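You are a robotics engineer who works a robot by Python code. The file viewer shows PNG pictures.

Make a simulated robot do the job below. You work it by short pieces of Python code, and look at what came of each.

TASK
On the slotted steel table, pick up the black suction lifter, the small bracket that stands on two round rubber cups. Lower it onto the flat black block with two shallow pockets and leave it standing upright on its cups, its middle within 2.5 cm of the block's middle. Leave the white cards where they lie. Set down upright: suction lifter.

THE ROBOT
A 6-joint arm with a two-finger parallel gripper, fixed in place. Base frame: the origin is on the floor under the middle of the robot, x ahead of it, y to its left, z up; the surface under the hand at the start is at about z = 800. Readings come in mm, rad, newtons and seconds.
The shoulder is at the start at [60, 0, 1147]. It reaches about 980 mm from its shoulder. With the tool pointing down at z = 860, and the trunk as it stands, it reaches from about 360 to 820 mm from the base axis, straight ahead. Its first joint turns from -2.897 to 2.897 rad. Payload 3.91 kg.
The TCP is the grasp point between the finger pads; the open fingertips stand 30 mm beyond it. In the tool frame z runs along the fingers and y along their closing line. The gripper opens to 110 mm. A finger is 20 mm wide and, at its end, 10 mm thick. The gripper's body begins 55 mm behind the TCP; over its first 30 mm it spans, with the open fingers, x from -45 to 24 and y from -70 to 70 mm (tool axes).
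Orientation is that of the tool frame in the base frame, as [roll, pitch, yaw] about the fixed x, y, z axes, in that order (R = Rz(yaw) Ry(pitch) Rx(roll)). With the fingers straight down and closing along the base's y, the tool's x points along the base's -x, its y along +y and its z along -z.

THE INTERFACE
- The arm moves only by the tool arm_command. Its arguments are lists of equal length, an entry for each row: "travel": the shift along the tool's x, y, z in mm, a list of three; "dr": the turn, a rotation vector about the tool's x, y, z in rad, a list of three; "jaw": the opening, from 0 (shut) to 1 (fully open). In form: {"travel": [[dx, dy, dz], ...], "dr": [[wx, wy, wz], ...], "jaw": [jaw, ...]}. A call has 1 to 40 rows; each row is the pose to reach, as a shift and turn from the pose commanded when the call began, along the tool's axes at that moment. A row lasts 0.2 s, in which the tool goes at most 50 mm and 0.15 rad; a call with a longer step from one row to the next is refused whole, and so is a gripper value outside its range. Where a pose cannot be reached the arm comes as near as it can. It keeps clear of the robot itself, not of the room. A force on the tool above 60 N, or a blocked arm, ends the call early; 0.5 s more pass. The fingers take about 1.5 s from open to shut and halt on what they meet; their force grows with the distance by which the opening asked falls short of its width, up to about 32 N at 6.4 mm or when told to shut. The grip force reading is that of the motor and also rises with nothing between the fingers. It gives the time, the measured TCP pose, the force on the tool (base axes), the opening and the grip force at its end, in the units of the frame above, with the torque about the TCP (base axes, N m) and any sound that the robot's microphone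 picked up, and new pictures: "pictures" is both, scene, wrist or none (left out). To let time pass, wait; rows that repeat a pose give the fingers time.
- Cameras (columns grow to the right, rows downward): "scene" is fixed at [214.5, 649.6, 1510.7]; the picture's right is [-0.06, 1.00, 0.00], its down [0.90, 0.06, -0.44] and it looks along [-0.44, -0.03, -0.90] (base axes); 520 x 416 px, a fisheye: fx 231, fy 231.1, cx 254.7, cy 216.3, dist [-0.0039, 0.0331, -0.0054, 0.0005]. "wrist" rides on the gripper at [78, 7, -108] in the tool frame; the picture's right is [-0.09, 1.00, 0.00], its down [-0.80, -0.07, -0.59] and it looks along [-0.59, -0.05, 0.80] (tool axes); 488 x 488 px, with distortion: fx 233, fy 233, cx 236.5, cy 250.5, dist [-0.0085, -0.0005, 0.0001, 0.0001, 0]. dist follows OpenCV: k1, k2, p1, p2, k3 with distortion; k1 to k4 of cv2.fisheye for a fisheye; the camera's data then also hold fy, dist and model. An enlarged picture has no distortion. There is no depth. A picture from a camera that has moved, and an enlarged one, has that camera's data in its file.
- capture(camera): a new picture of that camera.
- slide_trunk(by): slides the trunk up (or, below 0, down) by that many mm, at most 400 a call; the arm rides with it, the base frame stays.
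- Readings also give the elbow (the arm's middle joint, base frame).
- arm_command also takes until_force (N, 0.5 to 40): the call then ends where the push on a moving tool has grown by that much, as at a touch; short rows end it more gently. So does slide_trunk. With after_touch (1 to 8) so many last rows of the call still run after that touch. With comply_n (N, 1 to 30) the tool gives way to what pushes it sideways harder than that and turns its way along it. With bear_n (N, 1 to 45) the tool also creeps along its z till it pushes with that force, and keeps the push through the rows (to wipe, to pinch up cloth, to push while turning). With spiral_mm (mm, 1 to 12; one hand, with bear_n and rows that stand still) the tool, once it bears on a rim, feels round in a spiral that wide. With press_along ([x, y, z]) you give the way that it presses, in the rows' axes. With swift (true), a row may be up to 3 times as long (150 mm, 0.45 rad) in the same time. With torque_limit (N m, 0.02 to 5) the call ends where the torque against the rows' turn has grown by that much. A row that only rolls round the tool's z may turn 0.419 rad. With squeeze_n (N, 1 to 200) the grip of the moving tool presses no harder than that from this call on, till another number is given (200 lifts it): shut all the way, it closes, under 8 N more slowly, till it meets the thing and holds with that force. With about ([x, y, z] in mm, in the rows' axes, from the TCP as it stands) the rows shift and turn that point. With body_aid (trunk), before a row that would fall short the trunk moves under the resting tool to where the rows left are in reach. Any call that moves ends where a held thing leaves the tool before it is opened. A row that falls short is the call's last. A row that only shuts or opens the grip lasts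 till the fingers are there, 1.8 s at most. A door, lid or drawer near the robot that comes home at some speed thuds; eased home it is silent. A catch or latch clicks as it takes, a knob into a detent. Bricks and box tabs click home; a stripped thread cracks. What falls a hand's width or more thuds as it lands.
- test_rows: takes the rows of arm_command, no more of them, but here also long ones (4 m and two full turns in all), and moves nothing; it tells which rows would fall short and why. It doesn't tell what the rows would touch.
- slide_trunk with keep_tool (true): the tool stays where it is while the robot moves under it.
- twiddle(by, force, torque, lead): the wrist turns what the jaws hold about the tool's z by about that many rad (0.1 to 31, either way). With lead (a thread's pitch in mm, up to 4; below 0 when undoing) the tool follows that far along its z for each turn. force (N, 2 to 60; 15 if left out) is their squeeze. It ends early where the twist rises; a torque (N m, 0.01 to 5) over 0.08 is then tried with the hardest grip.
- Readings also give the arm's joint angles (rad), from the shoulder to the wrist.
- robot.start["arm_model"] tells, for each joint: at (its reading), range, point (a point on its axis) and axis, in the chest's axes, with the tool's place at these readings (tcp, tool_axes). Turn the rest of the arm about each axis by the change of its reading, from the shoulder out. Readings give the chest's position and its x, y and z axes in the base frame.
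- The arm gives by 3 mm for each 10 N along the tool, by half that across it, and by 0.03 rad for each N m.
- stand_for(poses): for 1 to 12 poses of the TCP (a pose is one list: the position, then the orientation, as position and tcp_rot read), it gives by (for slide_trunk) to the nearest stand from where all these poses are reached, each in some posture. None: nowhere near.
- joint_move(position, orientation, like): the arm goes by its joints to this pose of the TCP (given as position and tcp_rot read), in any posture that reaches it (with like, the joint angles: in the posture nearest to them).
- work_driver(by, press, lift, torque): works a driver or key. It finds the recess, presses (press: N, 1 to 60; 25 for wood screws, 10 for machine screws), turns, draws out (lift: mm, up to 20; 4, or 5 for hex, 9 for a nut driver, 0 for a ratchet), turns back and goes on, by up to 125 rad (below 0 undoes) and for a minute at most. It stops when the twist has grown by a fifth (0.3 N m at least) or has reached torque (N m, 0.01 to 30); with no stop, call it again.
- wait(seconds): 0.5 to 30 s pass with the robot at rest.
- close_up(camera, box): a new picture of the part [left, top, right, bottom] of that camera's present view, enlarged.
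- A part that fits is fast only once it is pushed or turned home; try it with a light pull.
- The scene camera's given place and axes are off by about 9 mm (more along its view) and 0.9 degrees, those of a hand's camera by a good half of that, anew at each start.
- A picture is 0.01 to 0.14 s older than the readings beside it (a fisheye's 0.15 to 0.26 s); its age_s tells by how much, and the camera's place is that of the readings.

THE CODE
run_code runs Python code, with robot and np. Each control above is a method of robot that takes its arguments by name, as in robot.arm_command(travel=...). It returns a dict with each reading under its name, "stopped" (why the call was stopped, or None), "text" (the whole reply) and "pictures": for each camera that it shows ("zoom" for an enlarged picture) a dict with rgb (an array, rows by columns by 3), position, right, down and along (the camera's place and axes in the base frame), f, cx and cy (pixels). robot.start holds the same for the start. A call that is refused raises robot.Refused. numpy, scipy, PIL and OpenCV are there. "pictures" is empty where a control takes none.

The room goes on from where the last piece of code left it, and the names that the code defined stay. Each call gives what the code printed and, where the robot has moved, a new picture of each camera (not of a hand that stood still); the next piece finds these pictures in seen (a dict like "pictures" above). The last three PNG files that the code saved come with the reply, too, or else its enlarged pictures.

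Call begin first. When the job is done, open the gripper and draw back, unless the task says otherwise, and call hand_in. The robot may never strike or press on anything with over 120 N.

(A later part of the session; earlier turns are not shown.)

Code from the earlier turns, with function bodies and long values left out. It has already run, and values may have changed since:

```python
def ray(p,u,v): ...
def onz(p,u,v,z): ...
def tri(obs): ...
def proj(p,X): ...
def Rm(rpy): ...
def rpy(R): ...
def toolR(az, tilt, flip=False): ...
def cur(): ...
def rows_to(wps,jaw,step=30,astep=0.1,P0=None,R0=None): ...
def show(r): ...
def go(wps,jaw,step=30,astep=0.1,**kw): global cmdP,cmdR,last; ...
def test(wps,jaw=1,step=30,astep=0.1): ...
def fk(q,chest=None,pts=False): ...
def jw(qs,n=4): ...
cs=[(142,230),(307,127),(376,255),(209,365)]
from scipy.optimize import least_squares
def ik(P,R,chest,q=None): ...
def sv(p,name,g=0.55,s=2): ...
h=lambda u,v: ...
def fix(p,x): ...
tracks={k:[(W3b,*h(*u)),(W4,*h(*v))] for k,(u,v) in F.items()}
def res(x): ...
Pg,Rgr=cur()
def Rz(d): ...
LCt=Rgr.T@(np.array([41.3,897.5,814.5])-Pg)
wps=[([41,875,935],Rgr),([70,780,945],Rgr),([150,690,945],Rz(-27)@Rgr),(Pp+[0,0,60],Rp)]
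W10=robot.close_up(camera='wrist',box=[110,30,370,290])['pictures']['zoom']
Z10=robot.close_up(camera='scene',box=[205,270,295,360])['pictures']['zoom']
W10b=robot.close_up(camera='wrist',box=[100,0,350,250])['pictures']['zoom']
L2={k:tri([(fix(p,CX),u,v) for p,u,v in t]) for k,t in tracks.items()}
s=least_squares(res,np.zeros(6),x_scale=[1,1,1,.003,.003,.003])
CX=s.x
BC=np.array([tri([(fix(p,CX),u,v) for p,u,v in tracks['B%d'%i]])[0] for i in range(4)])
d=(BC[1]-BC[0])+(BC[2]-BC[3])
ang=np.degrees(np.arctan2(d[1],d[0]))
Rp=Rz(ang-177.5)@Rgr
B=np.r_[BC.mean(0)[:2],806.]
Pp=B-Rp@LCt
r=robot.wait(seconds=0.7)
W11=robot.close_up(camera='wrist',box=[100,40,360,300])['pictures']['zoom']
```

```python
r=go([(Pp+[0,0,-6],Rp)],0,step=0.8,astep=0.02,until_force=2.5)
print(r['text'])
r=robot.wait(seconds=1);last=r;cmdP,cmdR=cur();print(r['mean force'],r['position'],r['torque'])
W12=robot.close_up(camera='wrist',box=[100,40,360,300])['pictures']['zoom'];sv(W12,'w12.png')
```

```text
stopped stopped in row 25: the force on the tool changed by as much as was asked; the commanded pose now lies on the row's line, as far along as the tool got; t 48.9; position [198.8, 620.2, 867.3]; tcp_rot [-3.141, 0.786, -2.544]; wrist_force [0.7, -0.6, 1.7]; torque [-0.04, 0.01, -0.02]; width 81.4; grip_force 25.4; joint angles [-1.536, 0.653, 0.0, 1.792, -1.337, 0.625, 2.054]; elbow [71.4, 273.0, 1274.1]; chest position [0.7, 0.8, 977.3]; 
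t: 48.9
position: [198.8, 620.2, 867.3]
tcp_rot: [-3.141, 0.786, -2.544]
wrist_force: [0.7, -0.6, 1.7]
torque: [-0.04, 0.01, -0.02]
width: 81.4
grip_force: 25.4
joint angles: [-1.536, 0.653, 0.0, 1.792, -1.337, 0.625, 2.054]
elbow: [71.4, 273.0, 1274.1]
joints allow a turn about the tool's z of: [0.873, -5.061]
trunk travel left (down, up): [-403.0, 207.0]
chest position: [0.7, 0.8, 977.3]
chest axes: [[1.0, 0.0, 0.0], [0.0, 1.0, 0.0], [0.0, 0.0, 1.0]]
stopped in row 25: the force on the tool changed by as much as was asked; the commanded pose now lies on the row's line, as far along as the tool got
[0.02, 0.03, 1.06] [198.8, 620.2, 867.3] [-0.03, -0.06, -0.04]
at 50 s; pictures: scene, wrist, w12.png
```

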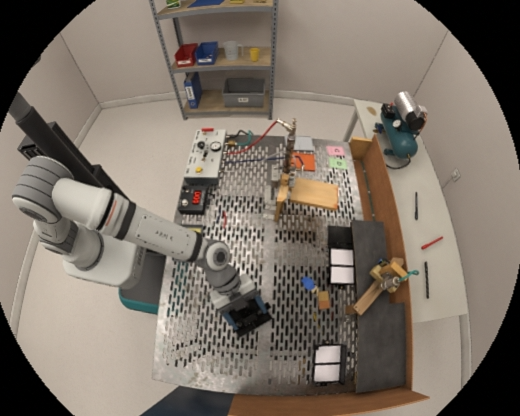

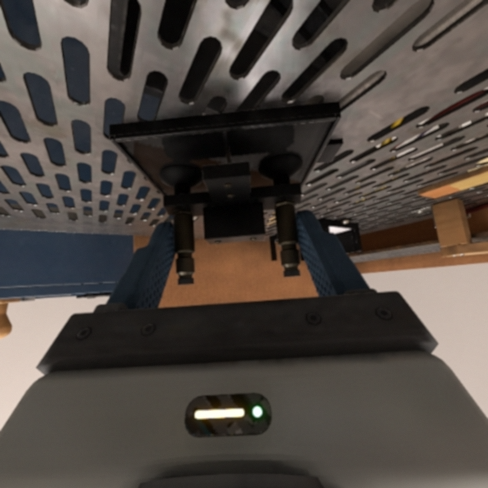

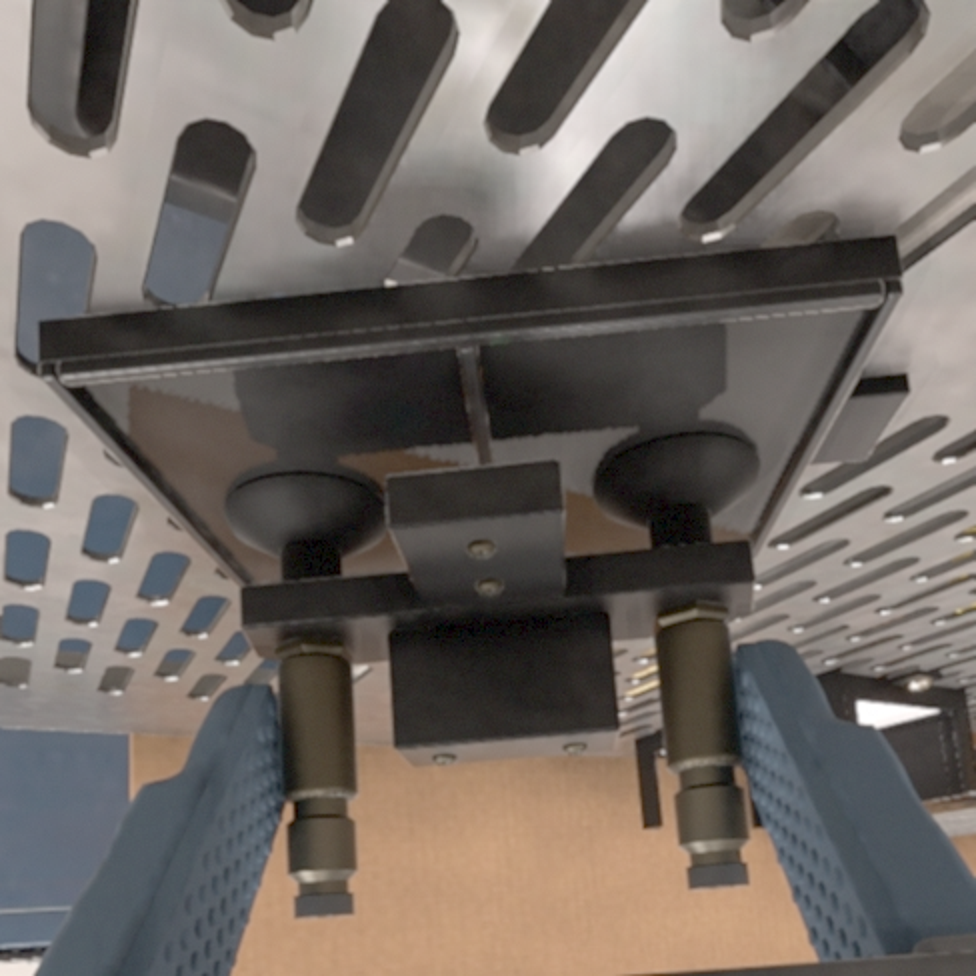

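```python
js=[0.75,0.77,0.79,0.82,0.86,0.92,1,1,1]
r=robot.arm_command(travel=[[0,0,0]]*len(js),dr=[[0,0,0]]*len(js),jaw=js);show(r)
r=robot.wait(seconds=1);last=r;cmdP,cmdR=cur();print(r['mean force'],r['width'])
W13=robot.close_up(camera='wrist',box=[100,40,360,300])['pictures']['zoom'];sv(W13,'w13.png')
```

```text
stopped None; t 52.3; position [198.6, 620.4, 866.8]; tcp_rot [-3.139, 0.786, -2.542]; wrist_force [-0.3, -0.5, 0.2]; torque [-0.02, 0.0, 0.01]; width 109.4; grip_force 0.0; joint angles [-1.536, 0.653, 0.0, 1.791, -1.335, 0.627, 2.053]; elbow [68.4, 274.2, 1272.1]; chest position [0.7, 0.9, 977.3]; 
[0.11, 0.01, -0.05] 109.4
at 53 s; pictures: scene, wrist, w13.png
```

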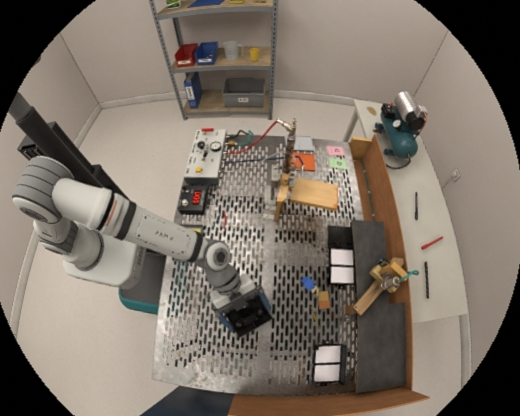

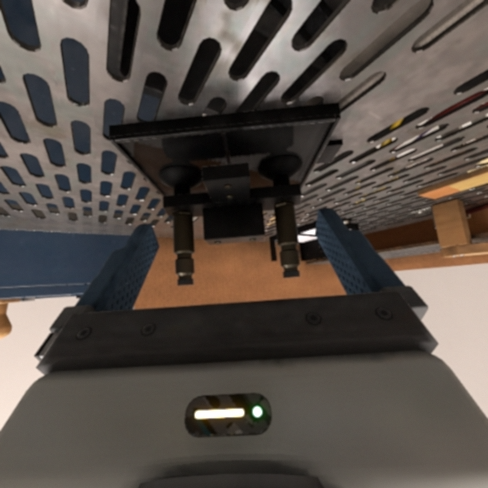

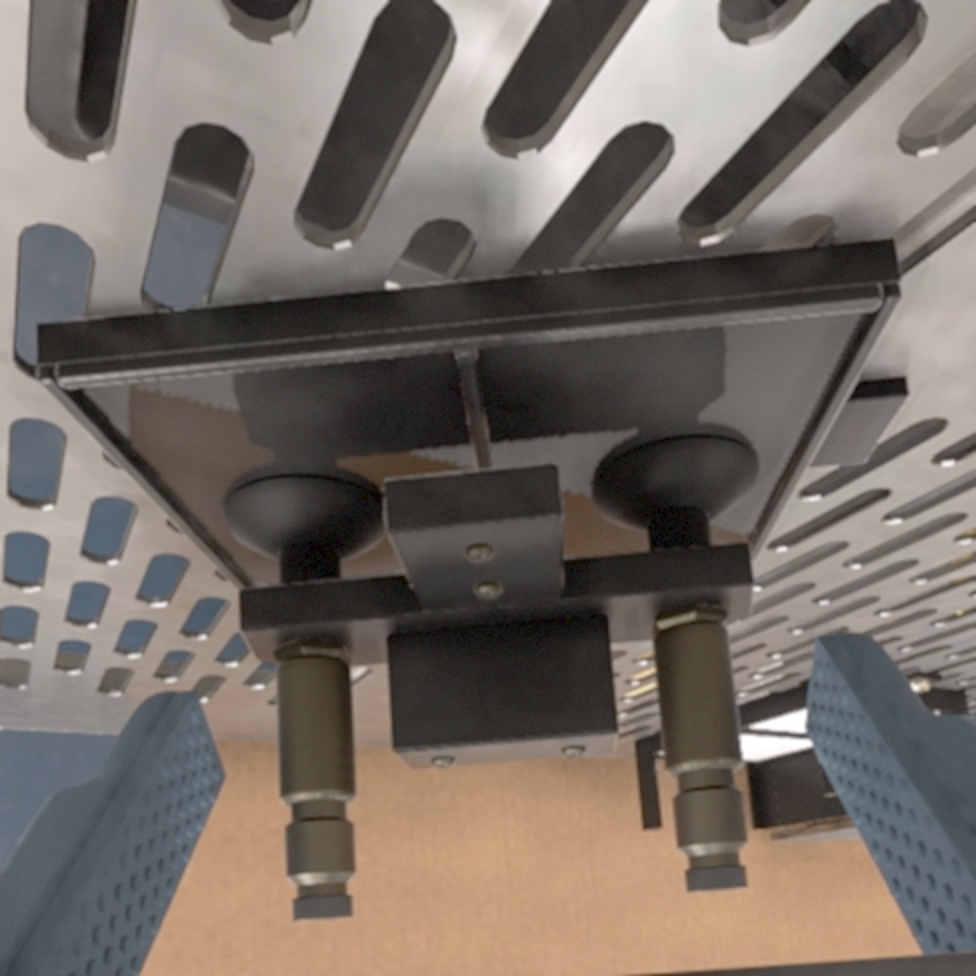

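```python
p1=cmdP-70*cmdR[:,2];p2=p1+[-30,-10,90]
wps=[(p1,cmdR),(p2,toolR(45,20,True))]
test(wps)
r=go(wps[:1],1,step=8,astep=0.04)
```

```text
every row is in reach
stopped None; t 55.5; position [156.9, 592.5, 919.3]; tcp_rot [-3.139, 0.786, -2.542]; wrist_force [-0.7, -0.2, -0.4]; torque [-0.01, -0.04, 0.01]; width 109.4; grip_force 0.0; joint angles [-1.614, 0.515, 0.0, 1.868, -1.222, 0.693, 1.983]; elbow [48.4, 231.8, 1306.5]; chest position [0.6, 0.8, 977.3];
at 56 s; pictures: scene, wrist
```

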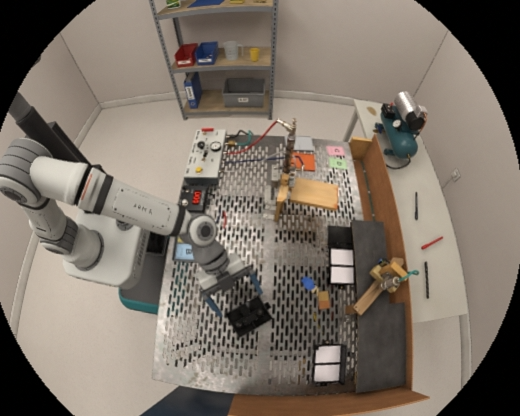

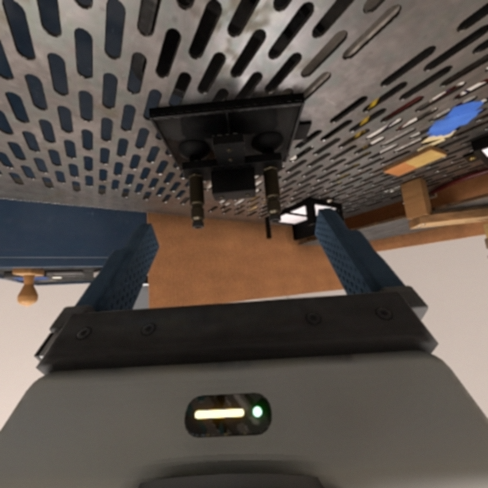

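```python
r=go(wps[1:],1,step=15,astep=0.06)
r=robot.wait(seconds=2);last=r;cmdP,cmdR=cur()
cp=robot.capture(camera='wrist')['pictures']['wrist'];u,v=proj(fix(cp,CX),[208.7,626,830])
W14=robot.close_up(camera='wrist',box=[int(u-65),int(v-65),int(u+65),int(v+65)])['pictures']['zoom'];sv(W14,'w14.png')
Z14=robot.close_up(camera='scene',box=[205,270,295,360])['pictures']['zoom'];sv(Z14,'z14.png',s=1)
Z15=robot.close_up(camera='scene',box=[300,215,390,305])['pictures']['zoom'];sv(Z15,'z15.png',g=1,s=1)
```

```text
stopped None; t 57.6; position [129.0, 583.3, 1005.6]; tcp_rot [-3.141, 0.346, -2.359]; wrist_force [0.9, 0.9, 0.2]; torque [0.01, 0.0, -0.01]; width 109.4; grip_force 0.1; joint angles [-1.536, 0.394, 0.0, 1.649, -0.309, 0.864, 0.925]; elbow [67.2, 187.0, 1335.1]; chest position [0.7, 1.0, 977.3];
at 60 s; pictures: scene, wrist, w14.png, z14.png, z15.png
```

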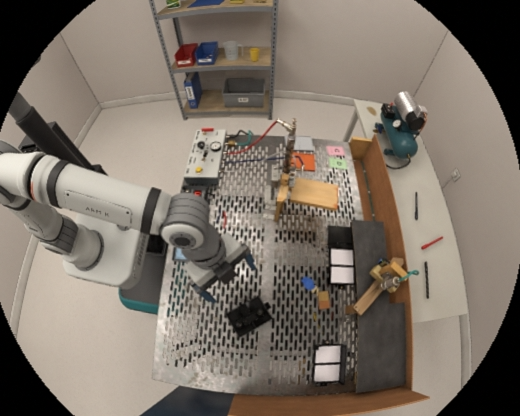

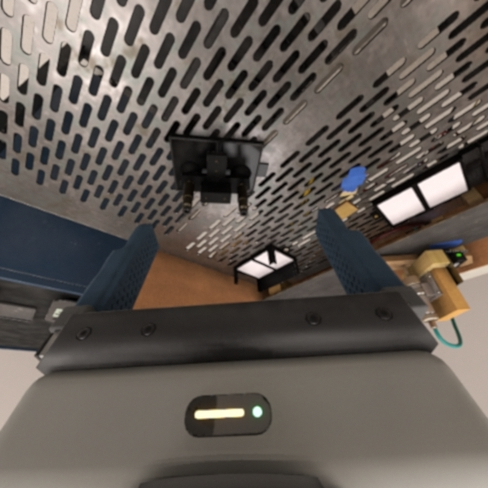

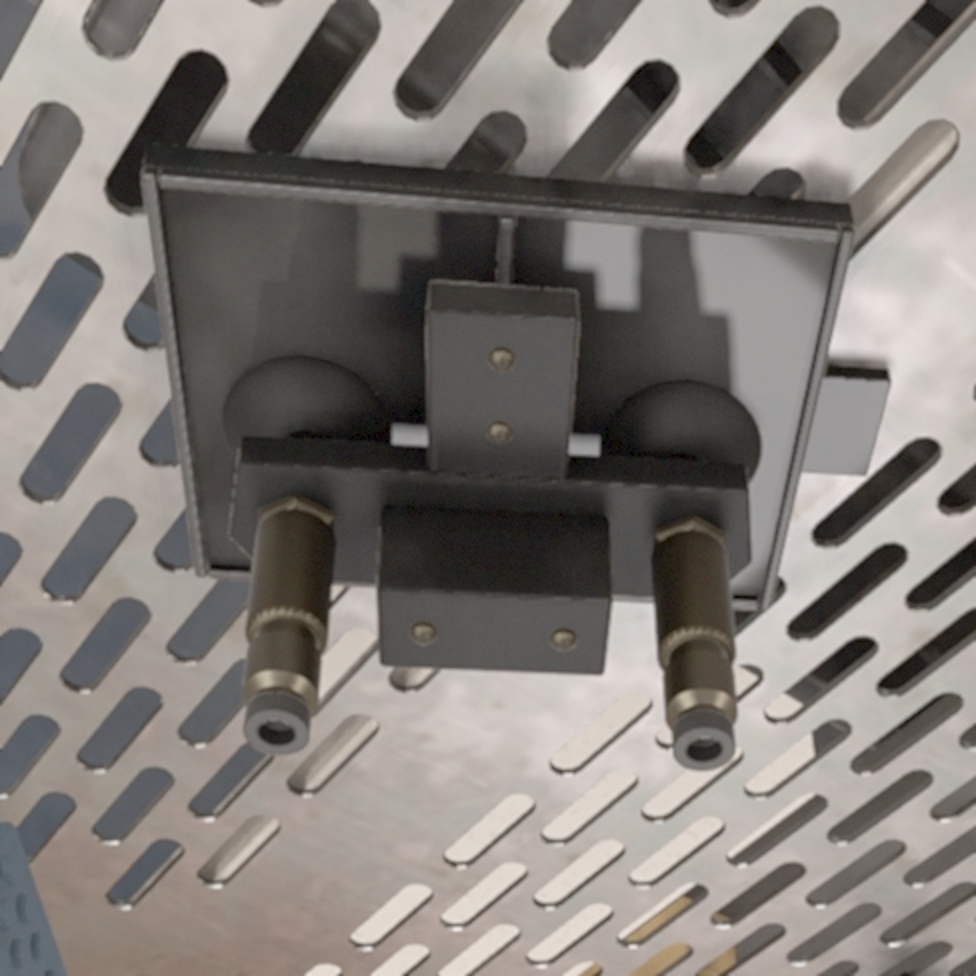

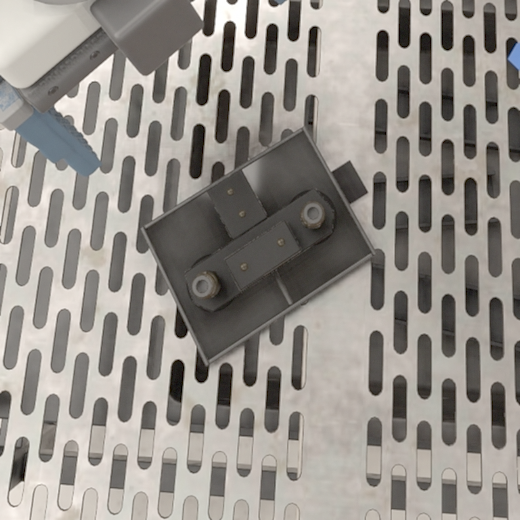

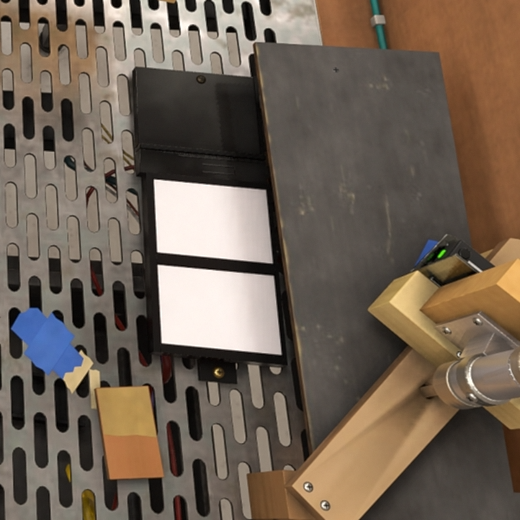

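```python
bm=np.mean([onz(Z14,*u,807) for u in cs],0);lm=np.mean([onz(Z14,*u,881) for u in [(204,286),(313,214)]],0)
print('scene',bm,lm,np.linalg.norm((bm-lm)[:2]))
w=fix(W14,CX)
bm=np.mean([onz(w,*h(*u),807) for u in [(143,168),(853,228),(775,614),(197,576)]],0);lm=np.mean([onz(w,*h(*u),809) for u in [(304,415),(685,442)]],0)
print('wrist',bm,lm,np.linalg.norm((bm-lm)[:2]))
```

```text
scene [203.1 633.  807. ] [208.2 634.9 881. ] 5.433525022507961
wrist [210.5 626.9 807. ] [211.  627.2 809. ] 0.5811769890779981
at 60 s; pictures: none, as the robot has not moved
```

Request:
hand_in()

```text
Handed in.
```

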